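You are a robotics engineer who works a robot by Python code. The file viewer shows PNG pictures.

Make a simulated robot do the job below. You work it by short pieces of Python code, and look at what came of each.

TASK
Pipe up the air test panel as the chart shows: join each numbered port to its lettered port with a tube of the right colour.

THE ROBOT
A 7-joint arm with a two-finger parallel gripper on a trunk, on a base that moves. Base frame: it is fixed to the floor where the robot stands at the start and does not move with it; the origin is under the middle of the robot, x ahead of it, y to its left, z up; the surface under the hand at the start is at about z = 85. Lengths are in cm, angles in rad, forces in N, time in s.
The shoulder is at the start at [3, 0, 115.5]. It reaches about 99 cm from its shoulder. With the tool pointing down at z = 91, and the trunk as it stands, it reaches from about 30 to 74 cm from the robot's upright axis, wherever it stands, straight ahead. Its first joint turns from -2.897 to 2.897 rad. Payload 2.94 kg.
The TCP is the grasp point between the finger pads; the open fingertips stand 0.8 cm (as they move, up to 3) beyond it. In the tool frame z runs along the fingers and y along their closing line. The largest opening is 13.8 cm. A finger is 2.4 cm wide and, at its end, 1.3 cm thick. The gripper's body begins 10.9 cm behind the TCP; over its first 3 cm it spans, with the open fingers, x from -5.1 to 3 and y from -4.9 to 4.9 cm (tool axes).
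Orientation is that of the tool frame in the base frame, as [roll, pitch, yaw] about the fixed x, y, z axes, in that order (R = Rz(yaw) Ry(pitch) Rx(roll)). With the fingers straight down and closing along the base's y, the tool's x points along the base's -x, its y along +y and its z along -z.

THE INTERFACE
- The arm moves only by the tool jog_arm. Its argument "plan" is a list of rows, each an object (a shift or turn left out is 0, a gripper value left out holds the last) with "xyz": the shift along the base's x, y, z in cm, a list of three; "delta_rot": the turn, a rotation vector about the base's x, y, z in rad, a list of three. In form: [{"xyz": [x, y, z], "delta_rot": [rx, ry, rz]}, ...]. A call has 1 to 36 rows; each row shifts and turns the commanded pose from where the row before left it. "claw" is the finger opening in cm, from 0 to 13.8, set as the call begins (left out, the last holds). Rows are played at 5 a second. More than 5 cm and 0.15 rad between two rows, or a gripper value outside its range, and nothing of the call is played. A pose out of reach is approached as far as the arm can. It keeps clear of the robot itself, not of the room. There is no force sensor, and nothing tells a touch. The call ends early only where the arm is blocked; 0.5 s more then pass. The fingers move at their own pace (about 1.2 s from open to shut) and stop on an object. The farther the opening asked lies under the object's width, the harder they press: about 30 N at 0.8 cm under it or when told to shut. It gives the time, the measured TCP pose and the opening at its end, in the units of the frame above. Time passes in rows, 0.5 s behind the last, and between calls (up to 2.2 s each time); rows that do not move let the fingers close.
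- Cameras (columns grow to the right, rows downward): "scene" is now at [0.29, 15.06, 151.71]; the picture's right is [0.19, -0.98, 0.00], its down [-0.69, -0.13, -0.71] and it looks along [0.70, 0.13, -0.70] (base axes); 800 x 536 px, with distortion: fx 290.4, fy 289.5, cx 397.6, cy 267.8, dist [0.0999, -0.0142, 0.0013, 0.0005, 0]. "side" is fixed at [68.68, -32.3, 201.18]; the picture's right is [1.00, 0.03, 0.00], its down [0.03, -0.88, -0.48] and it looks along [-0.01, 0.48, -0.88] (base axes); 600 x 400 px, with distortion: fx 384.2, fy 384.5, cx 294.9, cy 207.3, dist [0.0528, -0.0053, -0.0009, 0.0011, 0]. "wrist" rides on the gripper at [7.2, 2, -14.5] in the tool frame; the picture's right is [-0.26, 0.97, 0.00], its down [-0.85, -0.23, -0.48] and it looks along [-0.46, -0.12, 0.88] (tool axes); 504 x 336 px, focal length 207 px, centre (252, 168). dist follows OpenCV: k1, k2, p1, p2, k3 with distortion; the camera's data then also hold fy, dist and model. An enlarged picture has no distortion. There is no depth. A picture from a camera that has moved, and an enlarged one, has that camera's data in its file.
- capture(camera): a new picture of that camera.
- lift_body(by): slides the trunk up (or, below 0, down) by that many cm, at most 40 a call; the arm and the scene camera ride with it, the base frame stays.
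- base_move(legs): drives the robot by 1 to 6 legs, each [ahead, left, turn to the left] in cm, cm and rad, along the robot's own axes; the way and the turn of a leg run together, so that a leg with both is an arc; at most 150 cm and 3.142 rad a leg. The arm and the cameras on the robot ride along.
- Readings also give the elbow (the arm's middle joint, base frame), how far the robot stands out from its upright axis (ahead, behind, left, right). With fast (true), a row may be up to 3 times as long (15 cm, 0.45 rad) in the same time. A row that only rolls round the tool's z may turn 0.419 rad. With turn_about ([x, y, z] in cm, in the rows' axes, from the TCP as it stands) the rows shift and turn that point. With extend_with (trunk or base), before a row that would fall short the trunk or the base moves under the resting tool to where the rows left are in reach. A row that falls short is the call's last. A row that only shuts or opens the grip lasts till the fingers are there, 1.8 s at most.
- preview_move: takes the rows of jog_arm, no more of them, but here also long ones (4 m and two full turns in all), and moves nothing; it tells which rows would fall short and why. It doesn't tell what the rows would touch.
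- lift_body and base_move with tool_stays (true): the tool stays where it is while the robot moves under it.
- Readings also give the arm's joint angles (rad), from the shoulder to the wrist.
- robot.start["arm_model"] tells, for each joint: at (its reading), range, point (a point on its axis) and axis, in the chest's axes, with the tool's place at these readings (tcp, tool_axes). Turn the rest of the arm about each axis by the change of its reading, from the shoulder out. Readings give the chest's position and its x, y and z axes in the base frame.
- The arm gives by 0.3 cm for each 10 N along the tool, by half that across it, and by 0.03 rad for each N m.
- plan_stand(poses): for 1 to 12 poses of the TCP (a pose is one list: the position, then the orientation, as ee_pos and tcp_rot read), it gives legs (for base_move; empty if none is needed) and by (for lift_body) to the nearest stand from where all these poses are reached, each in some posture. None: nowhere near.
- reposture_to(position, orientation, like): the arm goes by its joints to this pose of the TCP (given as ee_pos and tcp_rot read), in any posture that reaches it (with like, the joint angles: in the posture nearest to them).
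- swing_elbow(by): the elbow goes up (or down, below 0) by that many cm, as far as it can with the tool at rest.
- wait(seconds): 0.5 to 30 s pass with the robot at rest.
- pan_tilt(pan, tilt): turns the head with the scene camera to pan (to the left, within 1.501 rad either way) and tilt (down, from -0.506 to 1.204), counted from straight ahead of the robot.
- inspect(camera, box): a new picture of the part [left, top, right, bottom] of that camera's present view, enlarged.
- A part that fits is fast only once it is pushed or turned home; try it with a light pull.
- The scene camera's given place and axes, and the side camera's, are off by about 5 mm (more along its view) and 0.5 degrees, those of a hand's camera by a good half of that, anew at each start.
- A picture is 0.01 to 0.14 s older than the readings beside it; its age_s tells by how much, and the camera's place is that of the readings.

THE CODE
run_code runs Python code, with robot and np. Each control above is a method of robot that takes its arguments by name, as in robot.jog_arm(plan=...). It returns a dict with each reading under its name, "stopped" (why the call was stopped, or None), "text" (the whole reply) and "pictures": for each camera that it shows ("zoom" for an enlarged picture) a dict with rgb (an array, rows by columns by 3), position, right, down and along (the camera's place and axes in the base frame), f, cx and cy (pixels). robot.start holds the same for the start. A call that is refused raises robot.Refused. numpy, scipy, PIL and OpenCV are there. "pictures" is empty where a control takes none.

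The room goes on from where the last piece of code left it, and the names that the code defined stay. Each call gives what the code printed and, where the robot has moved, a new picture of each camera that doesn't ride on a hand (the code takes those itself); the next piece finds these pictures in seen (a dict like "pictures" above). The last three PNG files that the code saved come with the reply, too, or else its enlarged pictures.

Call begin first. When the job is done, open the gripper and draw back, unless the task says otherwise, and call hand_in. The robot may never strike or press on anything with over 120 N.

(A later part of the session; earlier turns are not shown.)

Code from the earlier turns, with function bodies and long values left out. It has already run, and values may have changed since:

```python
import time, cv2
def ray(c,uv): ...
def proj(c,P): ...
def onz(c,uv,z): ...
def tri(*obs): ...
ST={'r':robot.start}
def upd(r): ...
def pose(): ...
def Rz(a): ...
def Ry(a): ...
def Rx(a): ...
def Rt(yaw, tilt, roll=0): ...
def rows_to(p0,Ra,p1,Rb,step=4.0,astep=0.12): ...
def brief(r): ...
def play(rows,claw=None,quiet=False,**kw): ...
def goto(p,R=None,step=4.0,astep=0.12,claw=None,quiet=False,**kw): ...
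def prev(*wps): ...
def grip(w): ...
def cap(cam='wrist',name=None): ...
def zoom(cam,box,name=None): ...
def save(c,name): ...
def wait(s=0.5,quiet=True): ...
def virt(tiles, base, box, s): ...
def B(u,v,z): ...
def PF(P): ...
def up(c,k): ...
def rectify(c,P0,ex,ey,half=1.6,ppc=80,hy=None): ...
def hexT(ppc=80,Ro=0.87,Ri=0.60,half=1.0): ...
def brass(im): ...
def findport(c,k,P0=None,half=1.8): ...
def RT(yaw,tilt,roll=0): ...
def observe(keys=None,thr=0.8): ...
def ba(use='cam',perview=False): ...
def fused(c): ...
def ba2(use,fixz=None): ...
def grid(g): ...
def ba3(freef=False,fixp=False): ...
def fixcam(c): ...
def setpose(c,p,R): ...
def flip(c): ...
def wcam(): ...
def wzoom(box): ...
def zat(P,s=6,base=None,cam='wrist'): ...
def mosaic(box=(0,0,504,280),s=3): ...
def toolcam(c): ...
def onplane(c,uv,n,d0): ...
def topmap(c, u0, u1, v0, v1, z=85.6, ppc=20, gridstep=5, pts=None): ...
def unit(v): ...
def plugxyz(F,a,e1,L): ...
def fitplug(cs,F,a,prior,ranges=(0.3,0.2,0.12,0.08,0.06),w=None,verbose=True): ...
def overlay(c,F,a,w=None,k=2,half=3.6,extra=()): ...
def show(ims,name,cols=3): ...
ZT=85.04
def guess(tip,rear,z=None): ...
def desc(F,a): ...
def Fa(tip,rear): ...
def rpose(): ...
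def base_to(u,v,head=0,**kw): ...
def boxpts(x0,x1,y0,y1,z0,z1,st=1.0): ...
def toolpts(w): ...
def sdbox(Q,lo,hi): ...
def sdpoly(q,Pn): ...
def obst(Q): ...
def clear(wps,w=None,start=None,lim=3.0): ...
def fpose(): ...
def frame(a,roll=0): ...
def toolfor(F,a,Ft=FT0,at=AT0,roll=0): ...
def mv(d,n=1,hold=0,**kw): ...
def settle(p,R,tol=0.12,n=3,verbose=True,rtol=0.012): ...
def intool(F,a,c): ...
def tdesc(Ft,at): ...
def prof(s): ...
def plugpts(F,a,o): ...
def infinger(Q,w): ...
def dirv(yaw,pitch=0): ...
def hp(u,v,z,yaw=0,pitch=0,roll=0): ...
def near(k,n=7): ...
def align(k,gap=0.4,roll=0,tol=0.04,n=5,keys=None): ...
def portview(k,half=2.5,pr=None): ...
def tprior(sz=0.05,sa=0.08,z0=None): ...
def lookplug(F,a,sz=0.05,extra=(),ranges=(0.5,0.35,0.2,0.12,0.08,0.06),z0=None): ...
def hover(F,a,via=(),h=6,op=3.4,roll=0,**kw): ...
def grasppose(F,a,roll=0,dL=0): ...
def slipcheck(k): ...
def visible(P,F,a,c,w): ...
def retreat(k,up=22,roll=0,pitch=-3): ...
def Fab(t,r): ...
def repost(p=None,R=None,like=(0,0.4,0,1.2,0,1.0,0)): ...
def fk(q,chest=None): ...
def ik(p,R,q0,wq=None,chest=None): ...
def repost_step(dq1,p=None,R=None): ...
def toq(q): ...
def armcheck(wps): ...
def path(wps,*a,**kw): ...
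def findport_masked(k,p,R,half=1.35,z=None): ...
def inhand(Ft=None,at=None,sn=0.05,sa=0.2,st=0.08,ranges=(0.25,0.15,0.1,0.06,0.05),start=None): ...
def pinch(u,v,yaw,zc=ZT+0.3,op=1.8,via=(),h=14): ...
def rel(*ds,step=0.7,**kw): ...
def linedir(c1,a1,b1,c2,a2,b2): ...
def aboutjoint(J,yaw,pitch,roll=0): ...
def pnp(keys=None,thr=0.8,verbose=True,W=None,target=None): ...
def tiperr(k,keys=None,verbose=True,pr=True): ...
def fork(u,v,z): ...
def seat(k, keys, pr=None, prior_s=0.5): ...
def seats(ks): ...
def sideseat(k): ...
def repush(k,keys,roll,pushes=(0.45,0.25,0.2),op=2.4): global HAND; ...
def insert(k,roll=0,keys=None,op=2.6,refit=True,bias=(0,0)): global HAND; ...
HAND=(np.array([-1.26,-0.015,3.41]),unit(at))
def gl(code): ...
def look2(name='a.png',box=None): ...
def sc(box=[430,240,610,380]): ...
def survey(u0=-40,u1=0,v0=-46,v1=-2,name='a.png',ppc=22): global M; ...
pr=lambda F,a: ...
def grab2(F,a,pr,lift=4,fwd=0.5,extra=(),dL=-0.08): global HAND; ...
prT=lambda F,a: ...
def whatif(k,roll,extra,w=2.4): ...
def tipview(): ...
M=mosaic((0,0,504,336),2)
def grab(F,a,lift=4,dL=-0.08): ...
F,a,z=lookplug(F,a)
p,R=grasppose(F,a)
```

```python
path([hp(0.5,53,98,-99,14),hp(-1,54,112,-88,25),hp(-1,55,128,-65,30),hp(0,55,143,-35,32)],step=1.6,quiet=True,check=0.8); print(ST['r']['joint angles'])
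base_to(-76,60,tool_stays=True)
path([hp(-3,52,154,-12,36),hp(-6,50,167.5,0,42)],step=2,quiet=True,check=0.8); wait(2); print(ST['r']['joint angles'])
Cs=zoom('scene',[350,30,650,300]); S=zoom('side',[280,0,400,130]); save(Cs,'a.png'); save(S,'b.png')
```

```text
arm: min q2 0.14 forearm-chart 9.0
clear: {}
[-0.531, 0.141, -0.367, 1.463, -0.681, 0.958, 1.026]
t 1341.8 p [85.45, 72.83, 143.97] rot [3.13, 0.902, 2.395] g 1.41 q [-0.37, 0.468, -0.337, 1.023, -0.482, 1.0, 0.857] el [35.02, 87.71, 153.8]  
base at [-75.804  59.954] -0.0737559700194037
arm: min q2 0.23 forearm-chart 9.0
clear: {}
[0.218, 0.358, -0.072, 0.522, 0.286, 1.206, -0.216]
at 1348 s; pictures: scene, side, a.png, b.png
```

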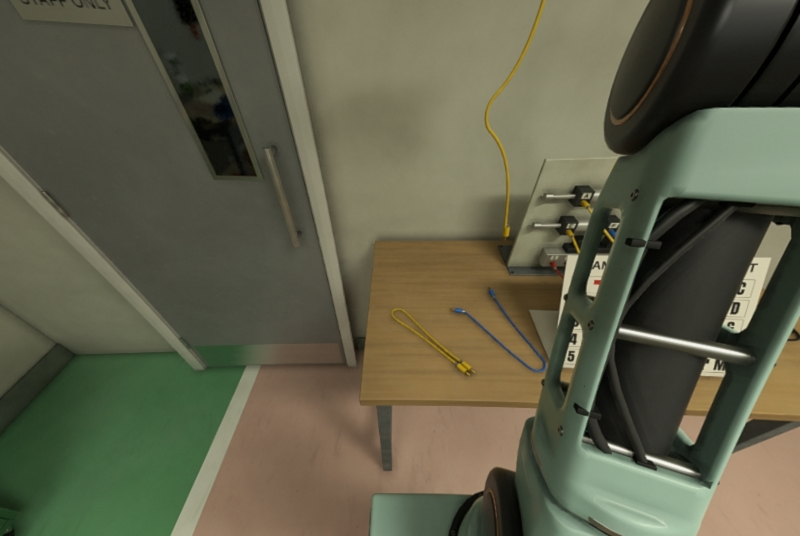

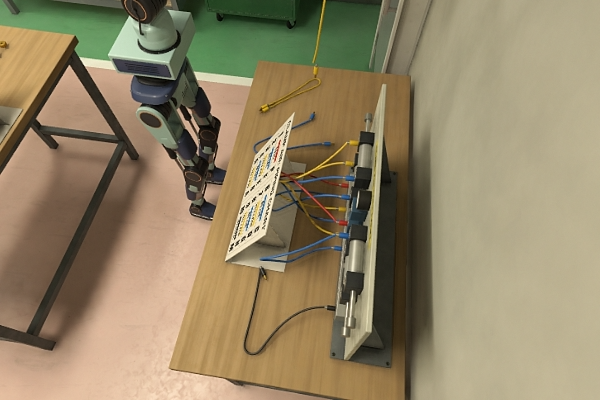

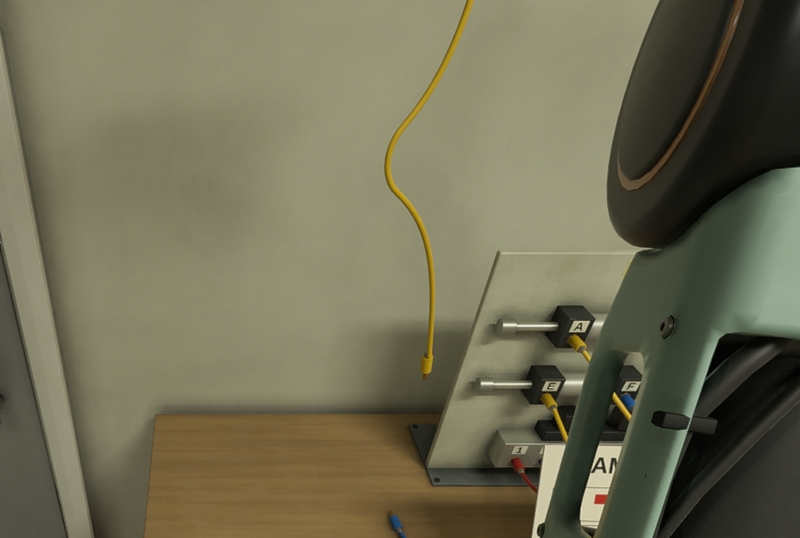

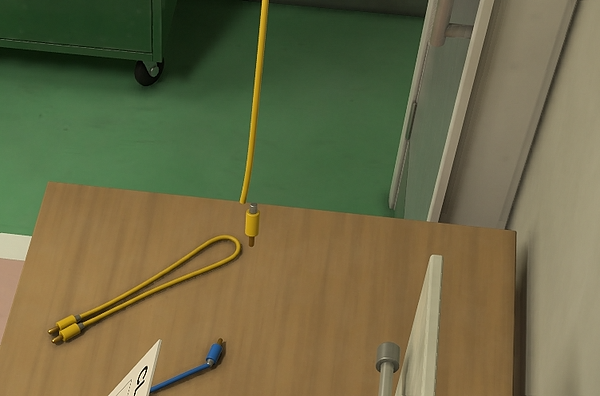

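```python
P,er=tri((Cs,(425,379)),(S,(251,246))); print(PF(P),er); wait(3)
if P[2]>112:
    base_to(-78,-8); wait(2); p,R=pose(); print(PF(p+R@HAND[0]))
for b in [(-78,8),(-80,12),(-84,5)]:
    pass
Cs=zoom('scene',[350,30,650,300]); S=zoom('side',[220,170,370,320]); save(Cs,'a.png'); save(S,'b.png')
```

```text
[-10.973  44.163 114.672] [0.94, 0.94]
t 1360.2 p [67.61, -1.09, 167.85] rot [3.136, 1.082, 3.014] g 1.34 q [0.218, 0.358, -0.072, 0.522, 0.286, 1.206, -0.216] el [20.69, 10.93, 155.68]  
base at [-77.823  -8.793] 0.10532602177582007
[ -7.865 -18.607 167.438]
at 1362 s; pictures: scene, side, a.png, b.png
```

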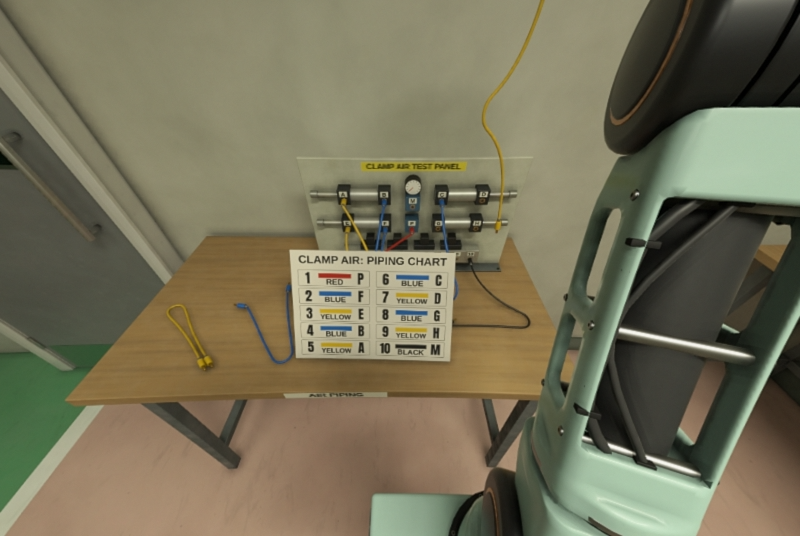

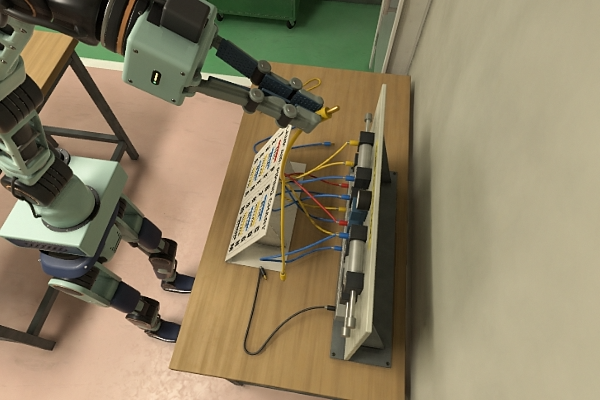

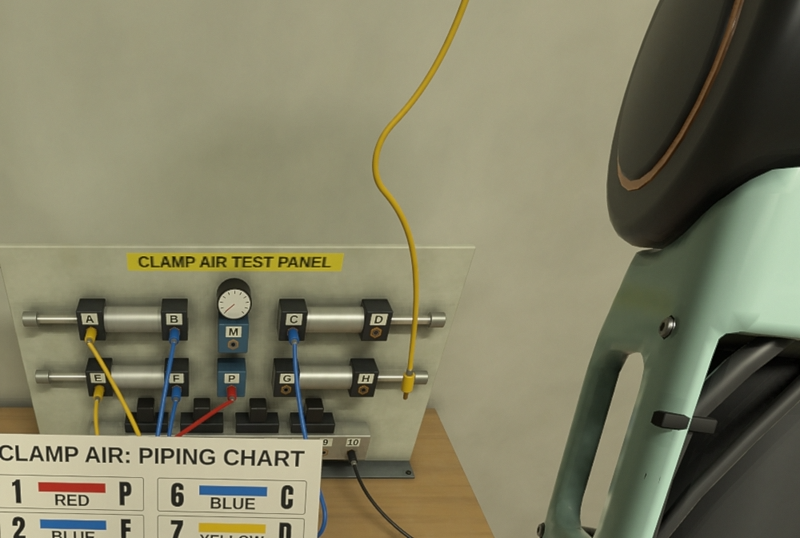

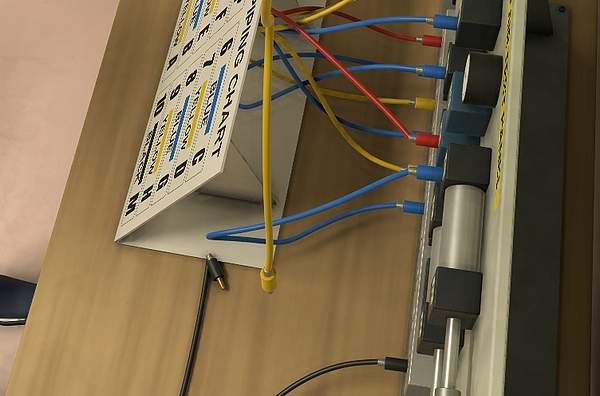

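```python
path([hp(-8,-26,156,-8,34),hp(-12,-31,145,-20,27)],step=2,quiet=True,check=0.8); print(ST['r']['joint angles'])
base_to(-86,4,tool_stays=True)
LW=[hp(-27.5,-34,141,-30,24),hp(-27.5,-34,138.4,-30,22),hp(-26,-31.4,137,-30,22),hp(-23,-26,134,-28,20),hp(-20,-21,129,-22,17),hp(-17,-18.5,121,-14,12,8),hp(-15,-17.5,112,-5,6,15),hp(-11,-16.5,104,0,0,20)]
for w in LW: print(armcheck([w])[0].round(2),end=' ')
clear(LW)
path(LW[:1],step=1.5,quiet=True,check=0.8); wait(3); show([sc([440,150,720,400]),zoom('side',[160,240,340,390])['rgb']],'a.png'); print(ST['r']['joint angles'])
```

```text
arm: min q2 0.16 forearm-chart 9.0
clear: {}
[0.185, 0.161, -0.187, 1.312, 0.044, 0.859, -0.021]
t 1369.5 p [62.39, -11.76, 146.46] rot [3.141, 0.818, 2.667] g 1.34 q [0.454, 0.648, -0.161, 0.581, 0.265, 1.114, -0.208] el [19.31, 16.81, 149.92]  
base at [-86.007   4.261] -0.06807063997418528
0.2 0.22 0.21 0.23 0.29 0.46 0.72 1.07 clear: {}
arm: min q2 0.20 forearm-chart 9.0
clear: {}
[0.459, 0.208, -0.23, 1.346, 0.199, 0.841, -0.216]
at 1376 s; pictures: scene, side, a.png
```

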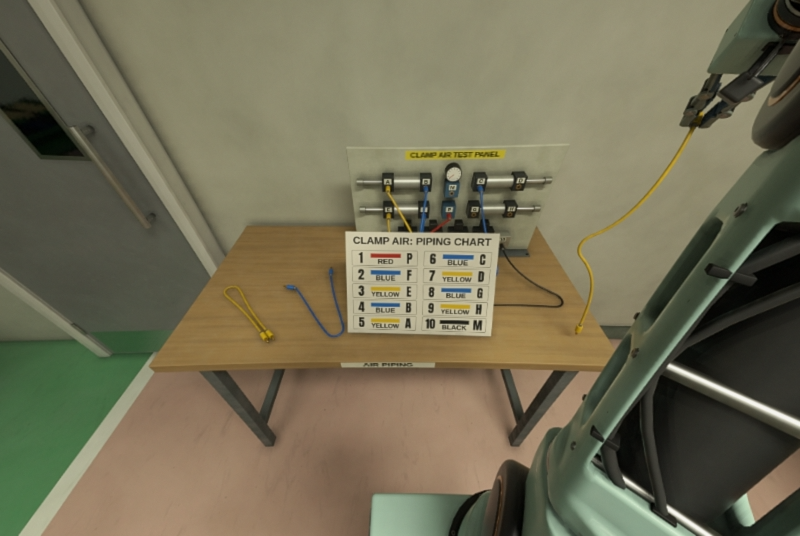

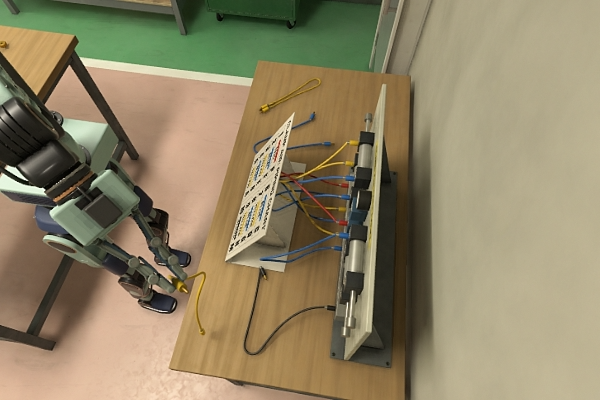

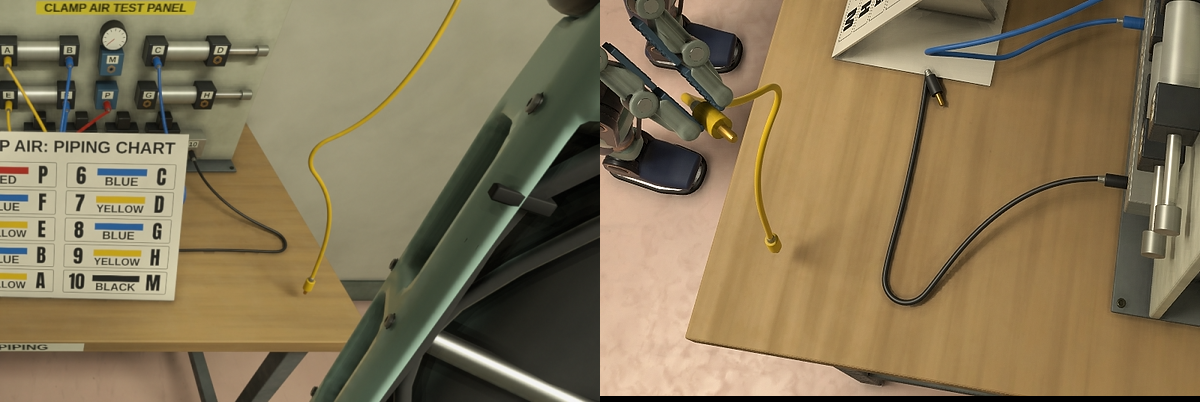

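```python
BF=[160,240,340,390]; o=[]
path(LW[1:4],step=1.3,quiet=True,check=0.8); o.append(zoom('side',BF)['rgb'])
path(LW[4:6],step=1.3,quiet=True,check=0.8); o.append(zoom('side',BF)['rgb']); o.append(sc([440,200,640,380]))
base_to(-77,-9,tool_stays=True); o.append(sc([400,200,620,400])); show(o,'a.png',2)
```

```text
arm: min q2 0.21 forearm-chart 9.0
clear: {}
clear: {}
t 1386.5 p [59.6, 0.05, 123.28] rot [2.982, 0.544, 2.71] g 1.34 q [0.243, 0.119, 0.014, 1.906, 0.223, 0.574, -0.124] el [14.22, 13.29, 158.28]  
base at [-76.661  -9.063] -0.15477244916900545
at 1387 s; pictures: scene, side, a.png
```

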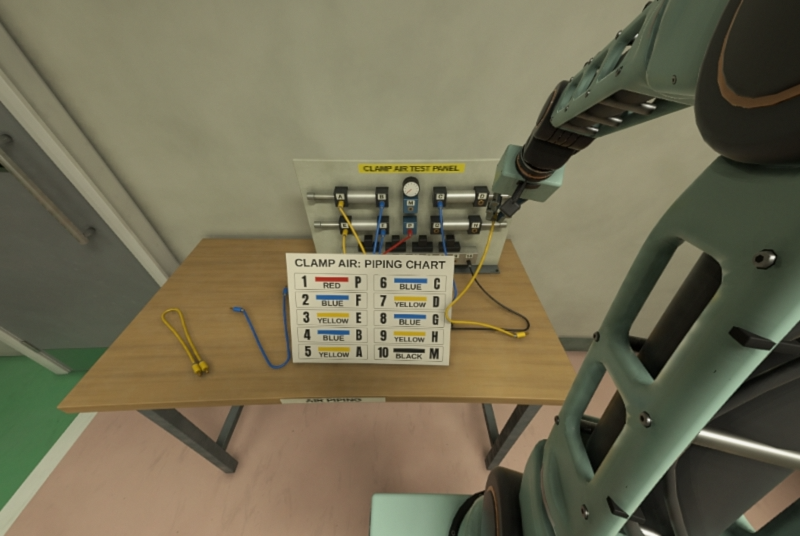

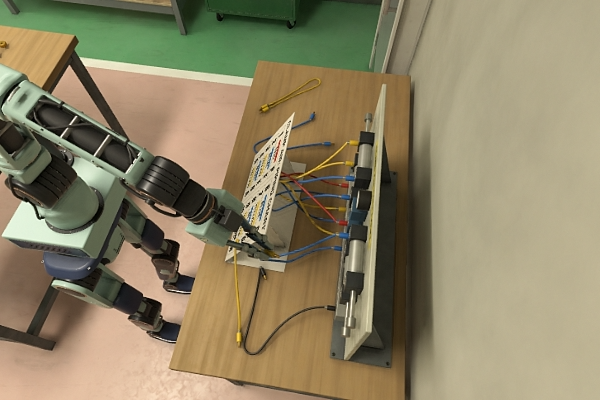

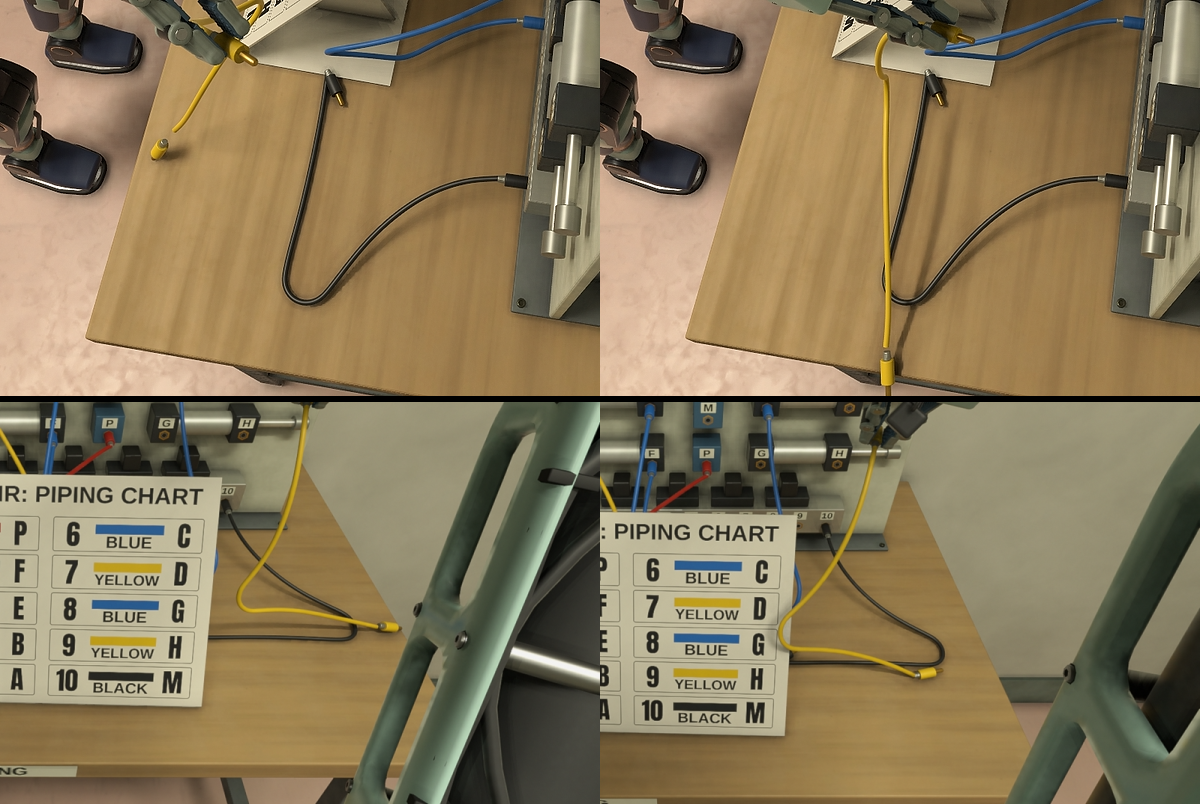

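```python
wait(1); S=zoom('side',[190,230,330,370]); Cs=zoom('scene',[420,190,580,360]); show([S['rgb'],cv2.resize(Cs['rgb'],(600,402)),flip(wcam())['rgb']],'a.png',2); print(ST['r']['joint angles'])
```

```text
[0.243, 0.119, 0.014, 1.906, 0.223, 0.572, -0.124]
at 1388 s; pictures: scene, side, a.png
```

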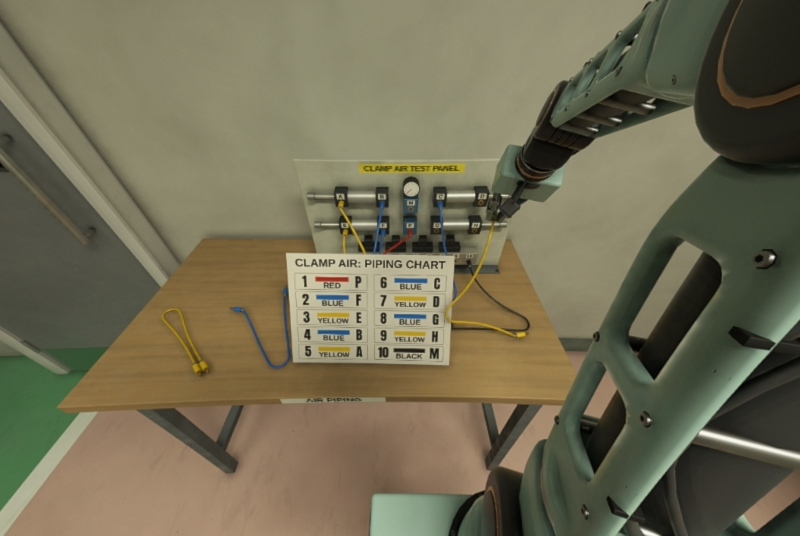

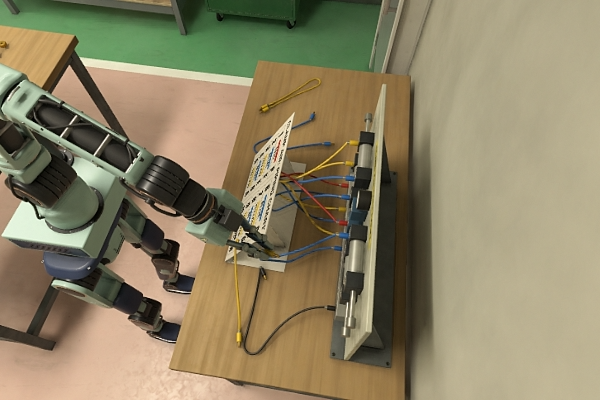

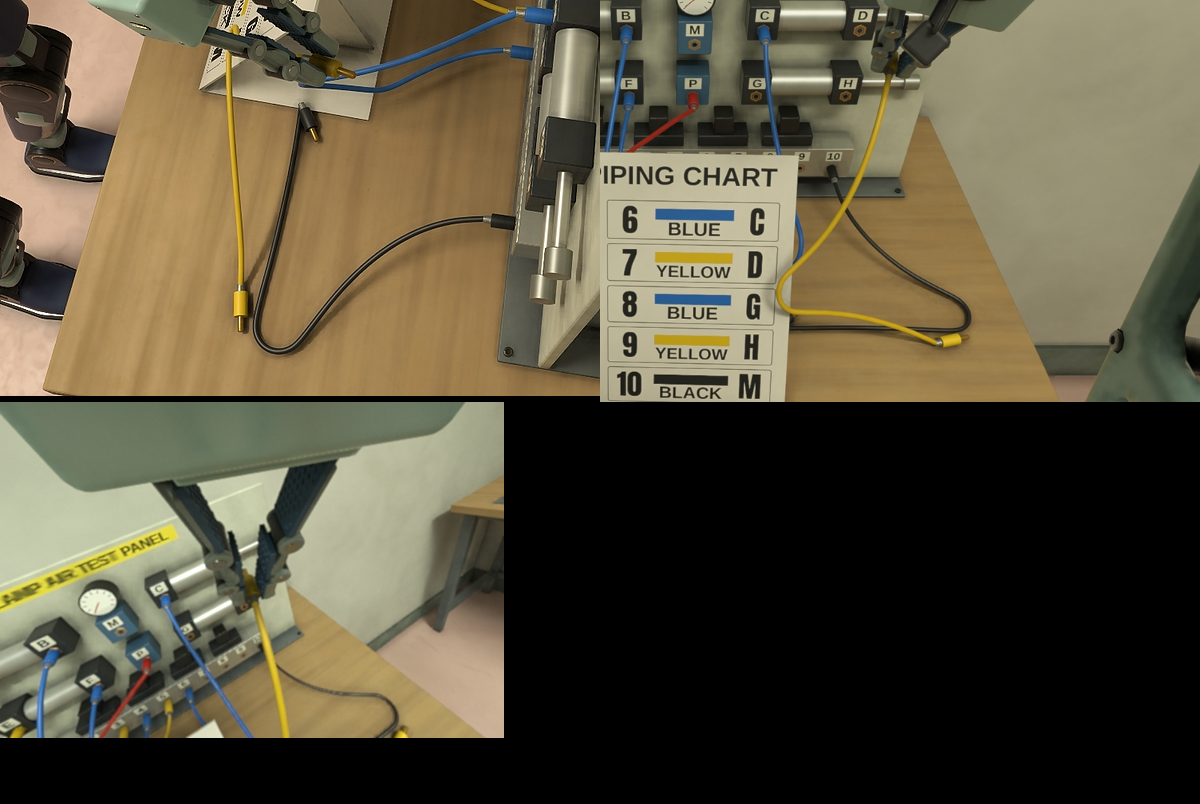

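```python
base_to(-87,2,tool_stays=True)
path([hp(-19,-24,127,-20,16,4),hp(-22,-29,134,-28,20),hp(-25,-31,141,-35,24)],step=1.0,quiet=True,check=0.8); wait(4)
path([hp(-28.5,-32,141,-40,24)],step=0.7,astep=0.04,quiet=True,check=0.8); wait(4)
S=zoom('side',BF); Cs=zoom('scene',[480,200,700,400]); show([S['rgb'],cv2.resize(Cs['rgb'],(600,402))],'a.png'); print(ST['r']['joint angles'])
```

```text
t 1391.4 p [59.28, 0.33, 123.33] rot [2.982, 0.544, 2.71] g 1.34 q [0.382, 0.473, -0.003, 1.41, 0.3, 0.749, -0.293] el [14.85, 18.9, 153.77]  
base at [-87.354   2.2  ] -0.15477244916900545
arm: min q2 0.22 forearm-chart 9.0
clear: {}
arm: min q2 0.15 forearm-chart 9.0
clear: {}
[0.229, 0.159, -0.288, 1.405, -0.126, 0.836, 0.25]
at 1407 s; pictures: scene, side, a.png
```

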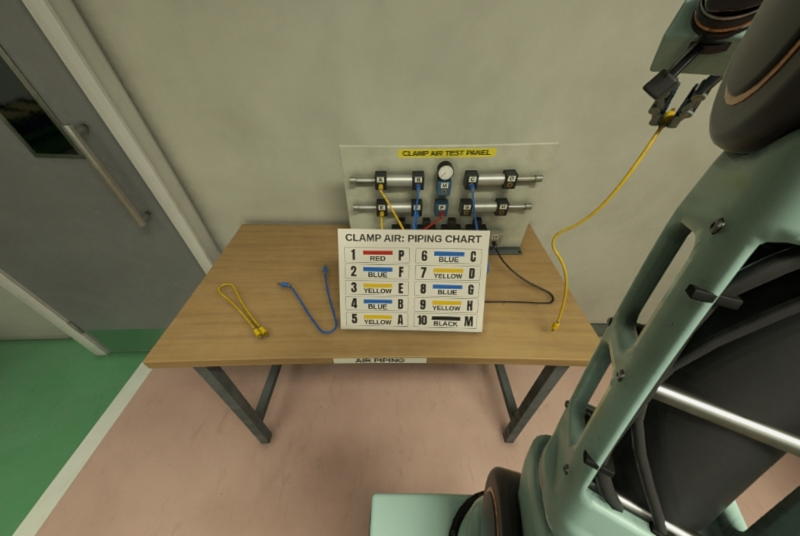

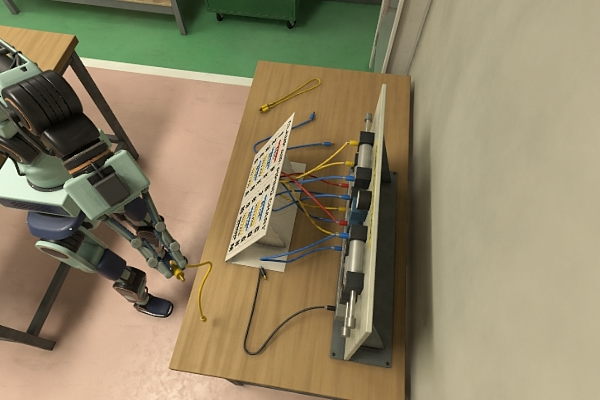

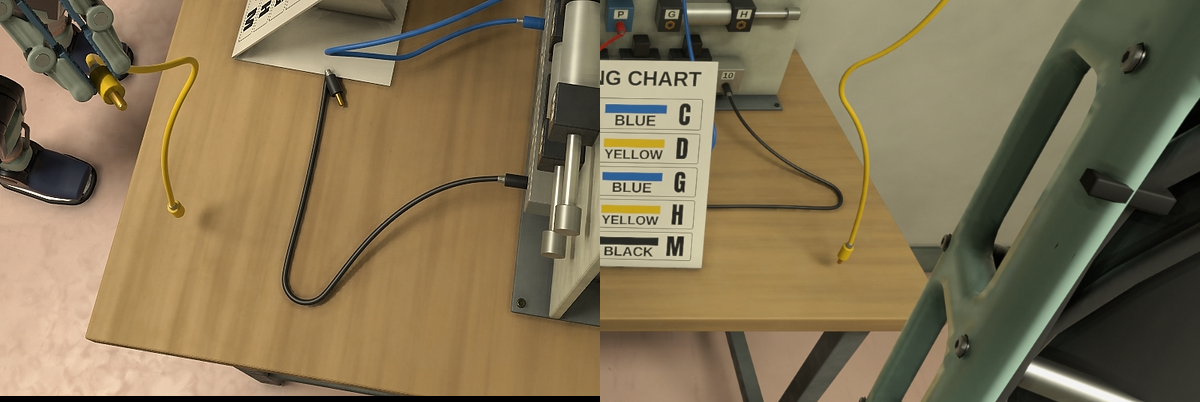

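```python
P,er=tri((Cs,(240*800/600,263*538/402)),(S,(181,217))); print(PF(P),er)
h=P[2]-ZT; z0=141-h+0.2; print(z0)
o=[]; BL=[170,270,290,370]
def snap(): o.append(cv2.resize(zoom('side',BL)['rgb'],(450,297)))
path([hp(-28.5,-32,z0,-40,24)],step=0.4,quiet=True,check=0.8); wait(1); snap()
for w in [(-27.8,-31,z0-0.7),(-26.8,-29.5,z0-1.6),(-25.5,-27.5,z0-3),(-24,-25.5,z0-4.5),(-22.5,-23.5,z0-6.5)]:
    path([hp(*w,-40,23)],step=0.5,quiet=True,check=0.8); wait(0.8); snap()
show(o,'a.png',3)
```

```text
[-36.064 -28.998  87.507] [0.31, 0.31]
138.73319816027583
arm: min q2 0.15 forearm-chart 9.0
clear: {}
arm: min q2 0.16 forearm-chart 9.0
clear: {}
arm: min q2 0.17 forearm-chart 9.0
clear: {}
arm: min q2 0.18 forearm-chart 9.0
clear: {}
arm: min q2 0.21 forearm-chart 9.0
clear: {}
arm: min q2 0.24 forearm-chart 9.0
clear: {}
at 1423 s; pictures: scene, side, a.png
```

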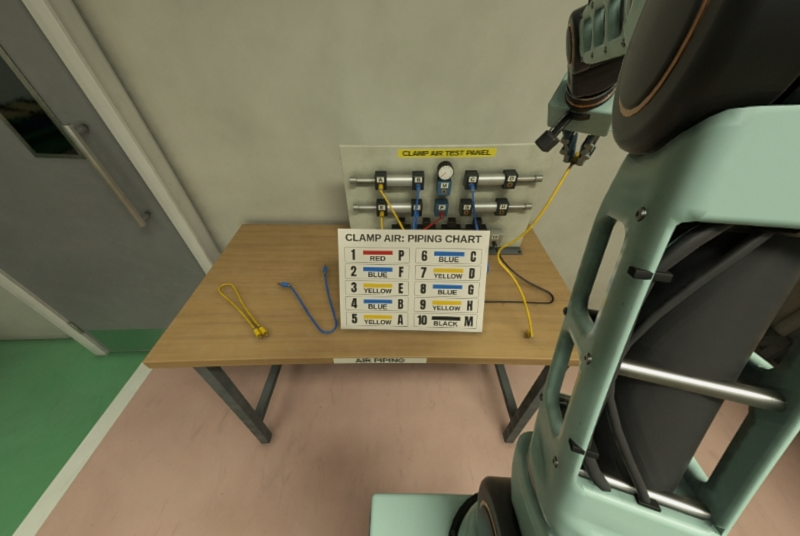

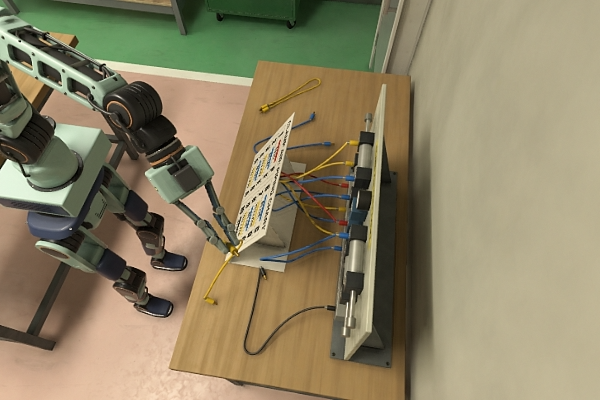

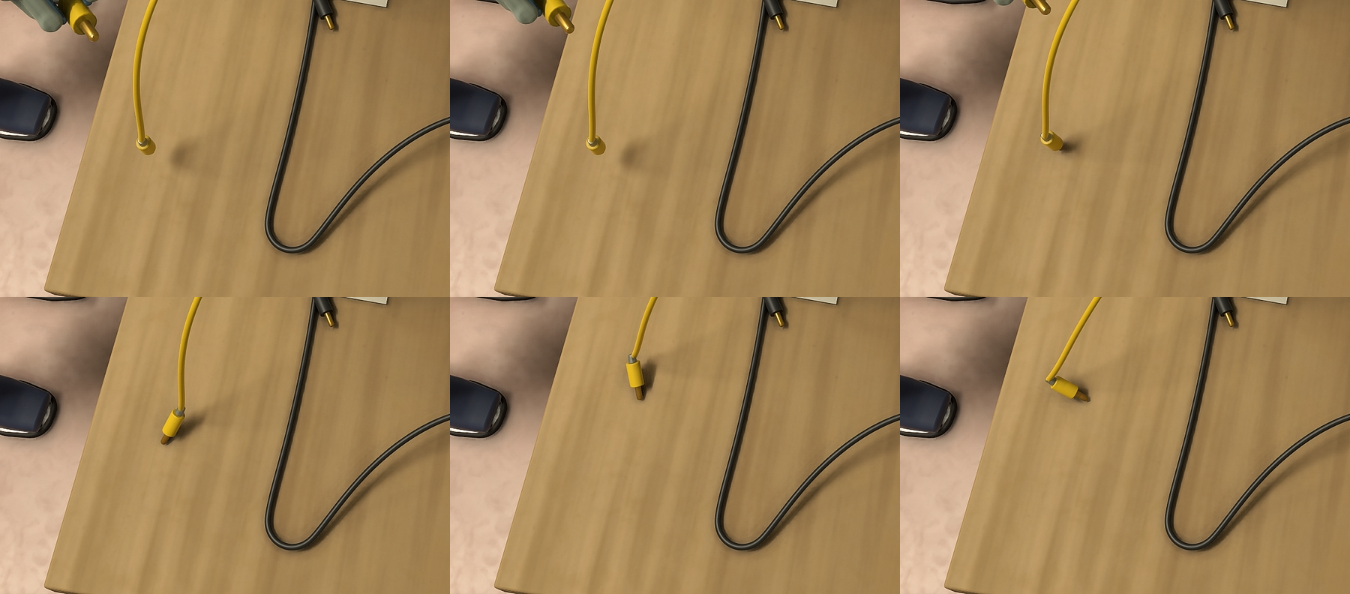

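```python
o=[]
path([hp(-25,-27,137,-40,24),hp(-26,-30,141,-40,24),hp(-26,-35,140.5,-40,24),hp(-26,-38.5,139.3,-40,24),hp(-26,-39,138.2,-40,24)],step=0.55,quiet=True,check=0.8); snap(); wait(1.0); snap()
for w in [(-25.3,-37,137),(-24.3,-34,135.3),(-23,-30,132.5),(-21.5,-26,129)]:
    path([hp(*w,-38,22)],step=0.8,quiet=True,check=0.8); snap()
show(o,'a.png',3)
```

```text
arm: min q2 0.18 forearm-chart 9.0
clear: {}
clear: {}
clear: {}
clear: {}
clear: {}
at 1443 s; pictures: scene, side, a.png
```

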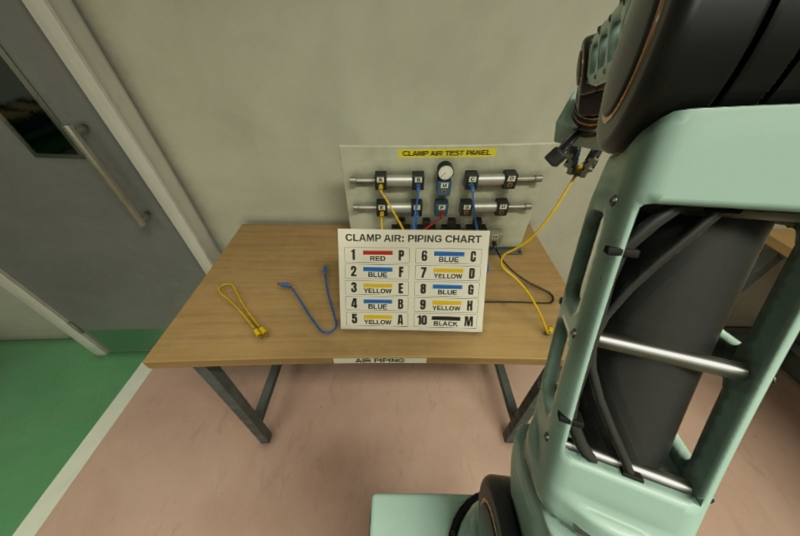

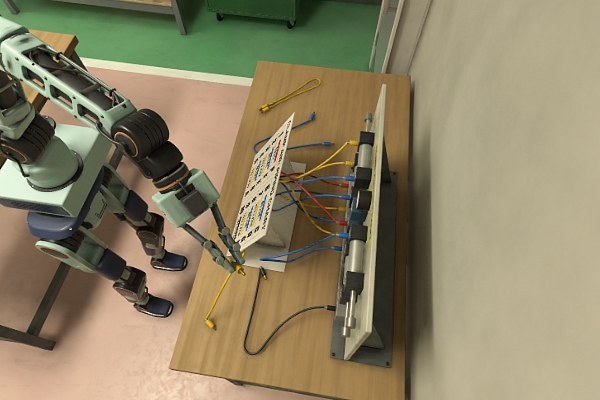

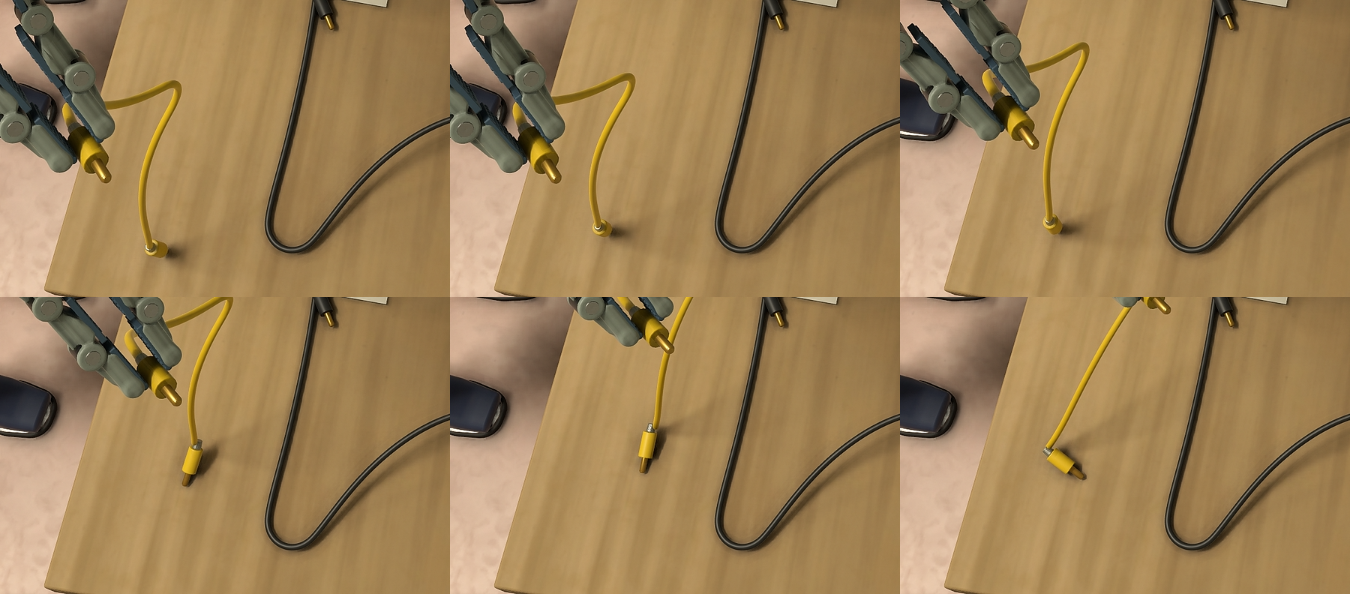

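```python
o=[]
path([hp(-17,-22.5,122,-25,15,5),hp(-13,-20.5,113,-12,8,12)],step=1.0,quiet=True,check=0.8); o.append(zoom('side',BF)['rgb'])
base_to(-77,-9,tool_stays=True)
path([hp(-9,-18,104,-3,0,18)],step=1.0,quiet=True,check=0.8); o.append(zoom('side',BF)['rgb']); o.append(sc([400,200,620,400])); o.append(flip(wcam())['rgb']); show(o,'a.png',2); print(ST['r']['joint angles'])
```

```text
clear: {}
t 1452.4 p [63.14, -2.46, 115.49] rot [2.907, 0.475, 2.725] g 1.34 q [0.469, 0.367, 0.206, 1.803, 0.33, 0.531, -0.312] el [20.63, 7.55, 155.74]  
base at [-76.9    -8.921] -0.24147604792714628
clear: {}
[0.492, 0.693, 0.264, 1.536, 0.339, 0.682, -0.445]
at 1455 s; pictures: scene, side, a.png
```

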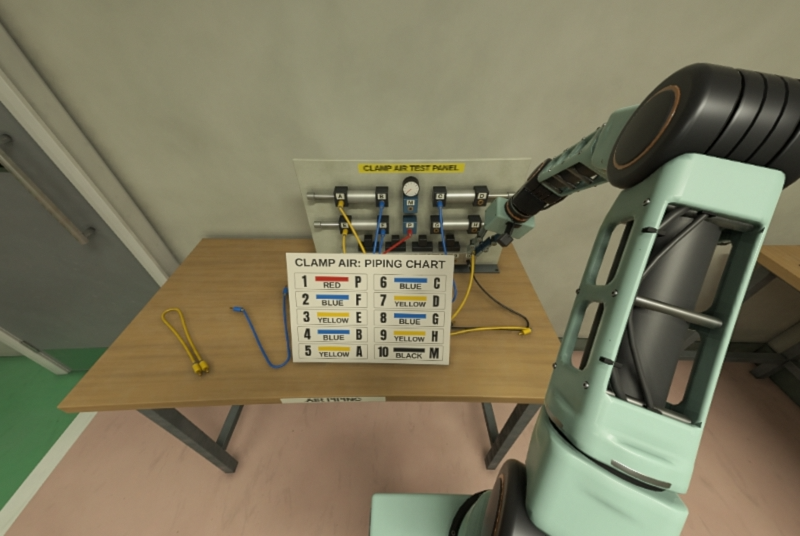

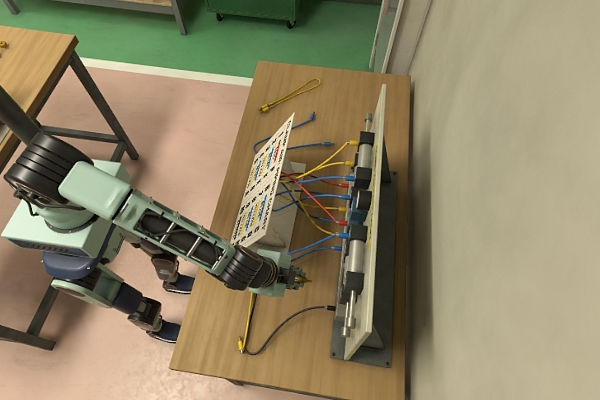

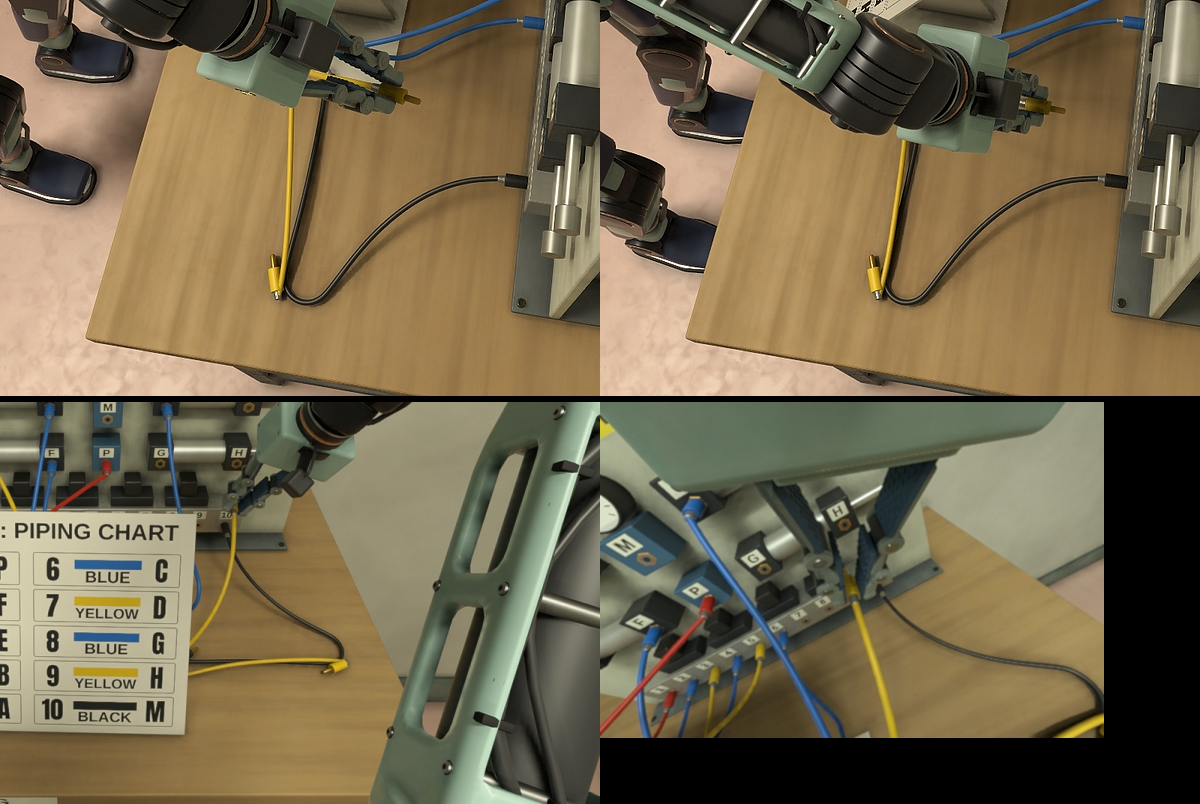

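```python
o=[]
path([hp(-5,-15,97.5,0,-2,20),hp(-2.6,-12,95,0,-3,20),hp(-2.3,-8.5,93.3,0,-2,20),hp(-2.2,-6.9,91.3,0,0,20)],step=1.0,quiet=True,check=0.5); wait(1); o+=[zoom('side',BF)['rgb'],flip(wcam())['rgb']]; show(o,'a.png',2); print(ST['r']['joint angles']); pnp();
```

```text
clear: {'cam-chart': (0.9, 2)}
[0.274, 1.04, 0.26, 1.288, 0.312, 0.559, -0.361]
pnp ['9'] d(uvz) [0.045 0.032 0.035] rms 0.03
at 1461 s; pictures: scene, side, a.png
```

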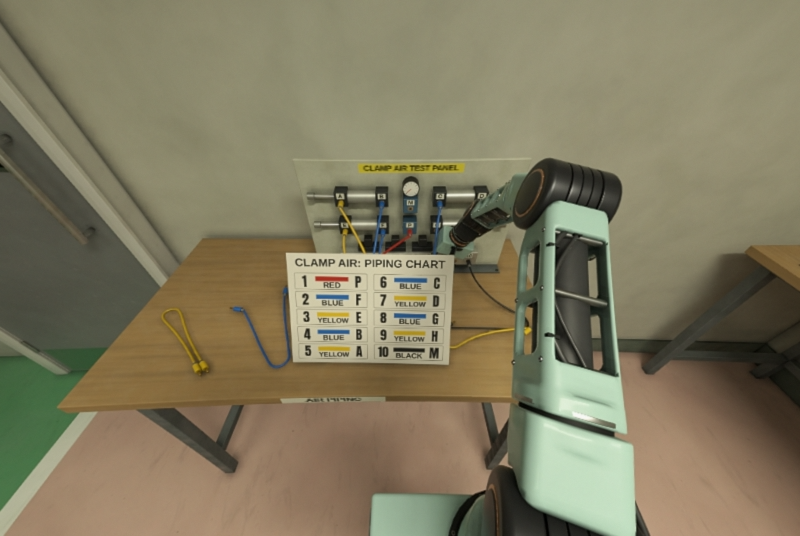

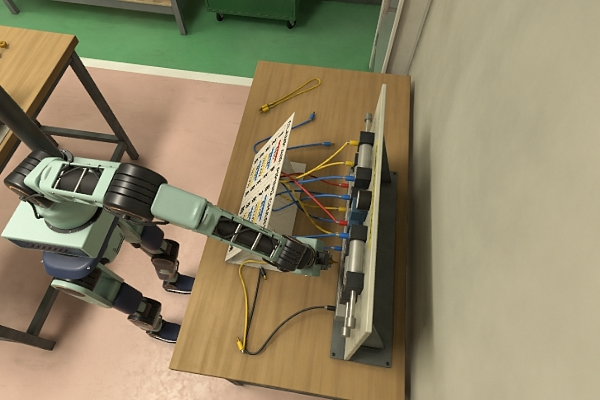

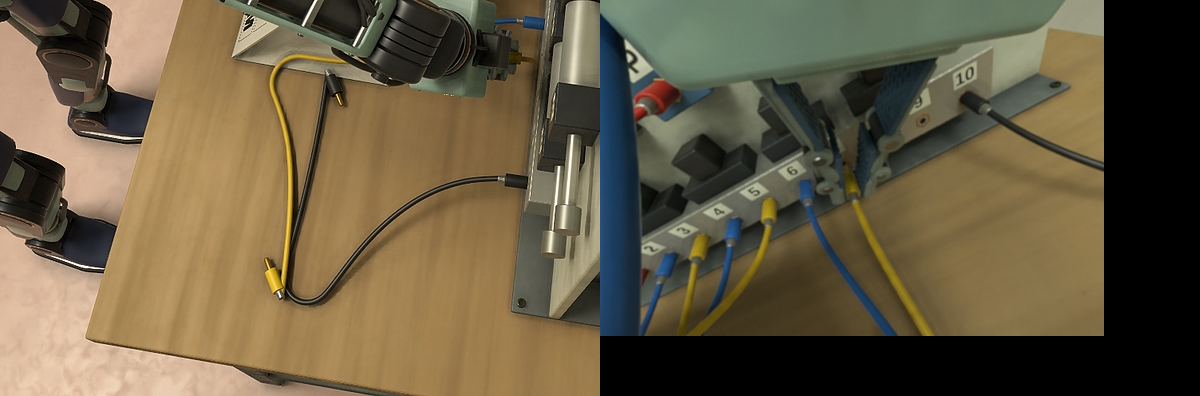

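```python
insert('7',20,keys=['8','9'],op=2.4)
```

```text
fit n 51 med err 0.007 out 0 sd [0.027 0.01  0.051 0.006 0.007]
Ft [-1.31  0.    3.23] tilt 16.5 yaw -0.3 tip [-2.66 -0.    3.63]
  tip [-0.41  0.01 -0.04] y-0.4 p-0.1 n 2 tries 1 port seen at [ 0. -0. -0.] 0.98
  tip [-0.09  0.01 -0.02] y-0.4 p-0.2 n 2   lag -0.02
  tip [ 0.15 -0.    0.12] y-0.3 p-0.1 n 1   lag 0.04
  tip [0.32 0.   0.08] y-0.3 p-0.3 n 1   lag 0.17
  tip [ 0.88 -0.01 -0.09] y0.0 p-0.6 n 1   lag 0.22 slip 0.05
  tip [ 0.89  0.04 -0.02] y0.2 p-1.0 n 1   lag 0.66 slip 0.06
  tip [ 1.31  0.03 -0.02] y0.2 p-0.9 n 1   lag 0.59 slip 0.05
  tip [ 1.33  0.01 -0.05] y0.4 p-1.1 n 1   lag 0.82 slip 0.05
  tip [ 1.31 -0.01  0.02] y-0.2 p0.3 n 1   pull test: moved -0.02
seat 7 F [ 0.07 -6.86 91.11] yaw -1.2 pitch 3.7
PLUGGED ['1', '10', '2', '3', '4', '5', '6', '7', 'A', 'B', 'C', 'E', 'F', 'P']
at 1470 s; pictures: scene, side, a.png
```

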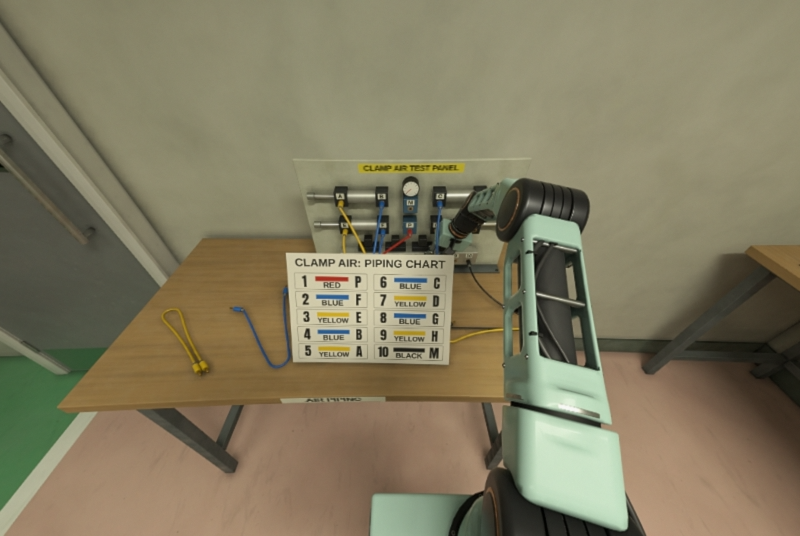

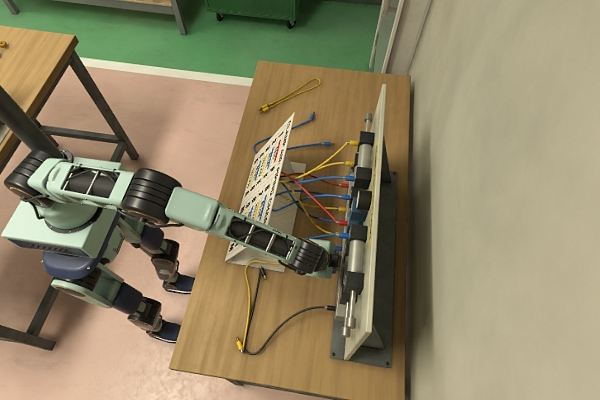

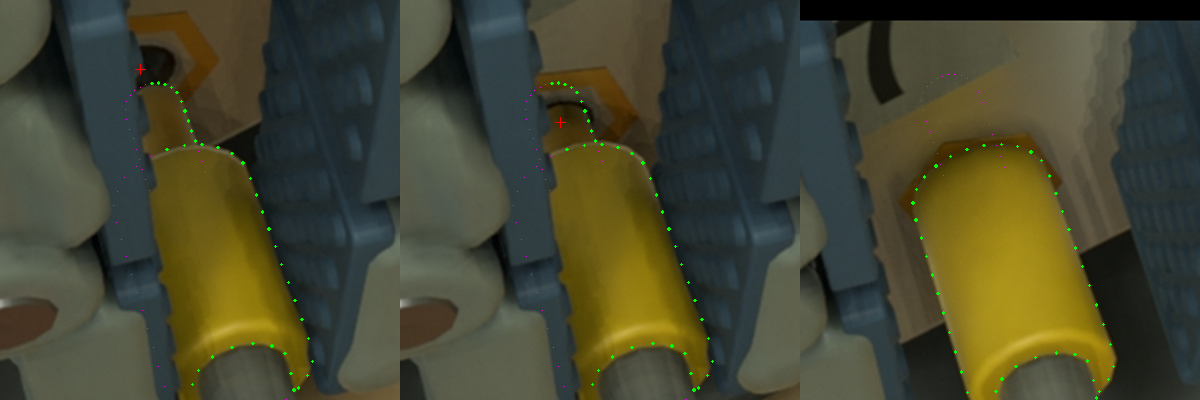

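```python
retreat('7',up=16,roll=24,pitch=-4)
path([(B(-10,-22,113),RT(0,8)),(B(-19,-26,110),RT(0,0))],quiet=True,check=0.5); grip(13.8); wait(0.5); survey(-38,0,-44,0,ppc=24); zoom('side',[220,170,380,370],'b.png');
```

```text
clear: {'tip-panel': (1.36, 0), 'body-panel': (1.17, 0), 'body-plugs': (1.33, 1), 'fing-plugs': (0.19, 1), 'fing2-plugs': (0.24, 1)}
clear: {'fing-plugs': (0.48, 0), 'fing2-plugs': (0.34, 0), 'body-panel': (1.87, 0)}
Traceback (most recent call last):
  File "code196", line 2, in <module>
    path([(B(-10,-22,113),RT(0,8)),(B(-19,-26,110),RT(0,0))],quiet=True,check=0.5); grip(13.8); wait(0.5); survey(-38,0,-44,0,ppc=24); zoom('side',[220,170,380,370],'b.png');
    ~~~~^^^^^^^^^^^^^^^^^^^^^^^^^^^^^^^^^^^^^^^^^^^^^^^^^^^^^^^^^^^^^^^^^^^^^^^^^^
  File "code63", line 17, in path
    return _path(wps,*a,**kw)
  File "code38", line 3, in path
    if check is not None and clear(wps,claw,lim=2.0)<check: raise RuntimeError('too close')
                                                            ^^^^^^^^^^^^^^^^^^^^^^^^^^^^^^^
RuntimeError: too close
at 1473 s; pictures: scene, side
```

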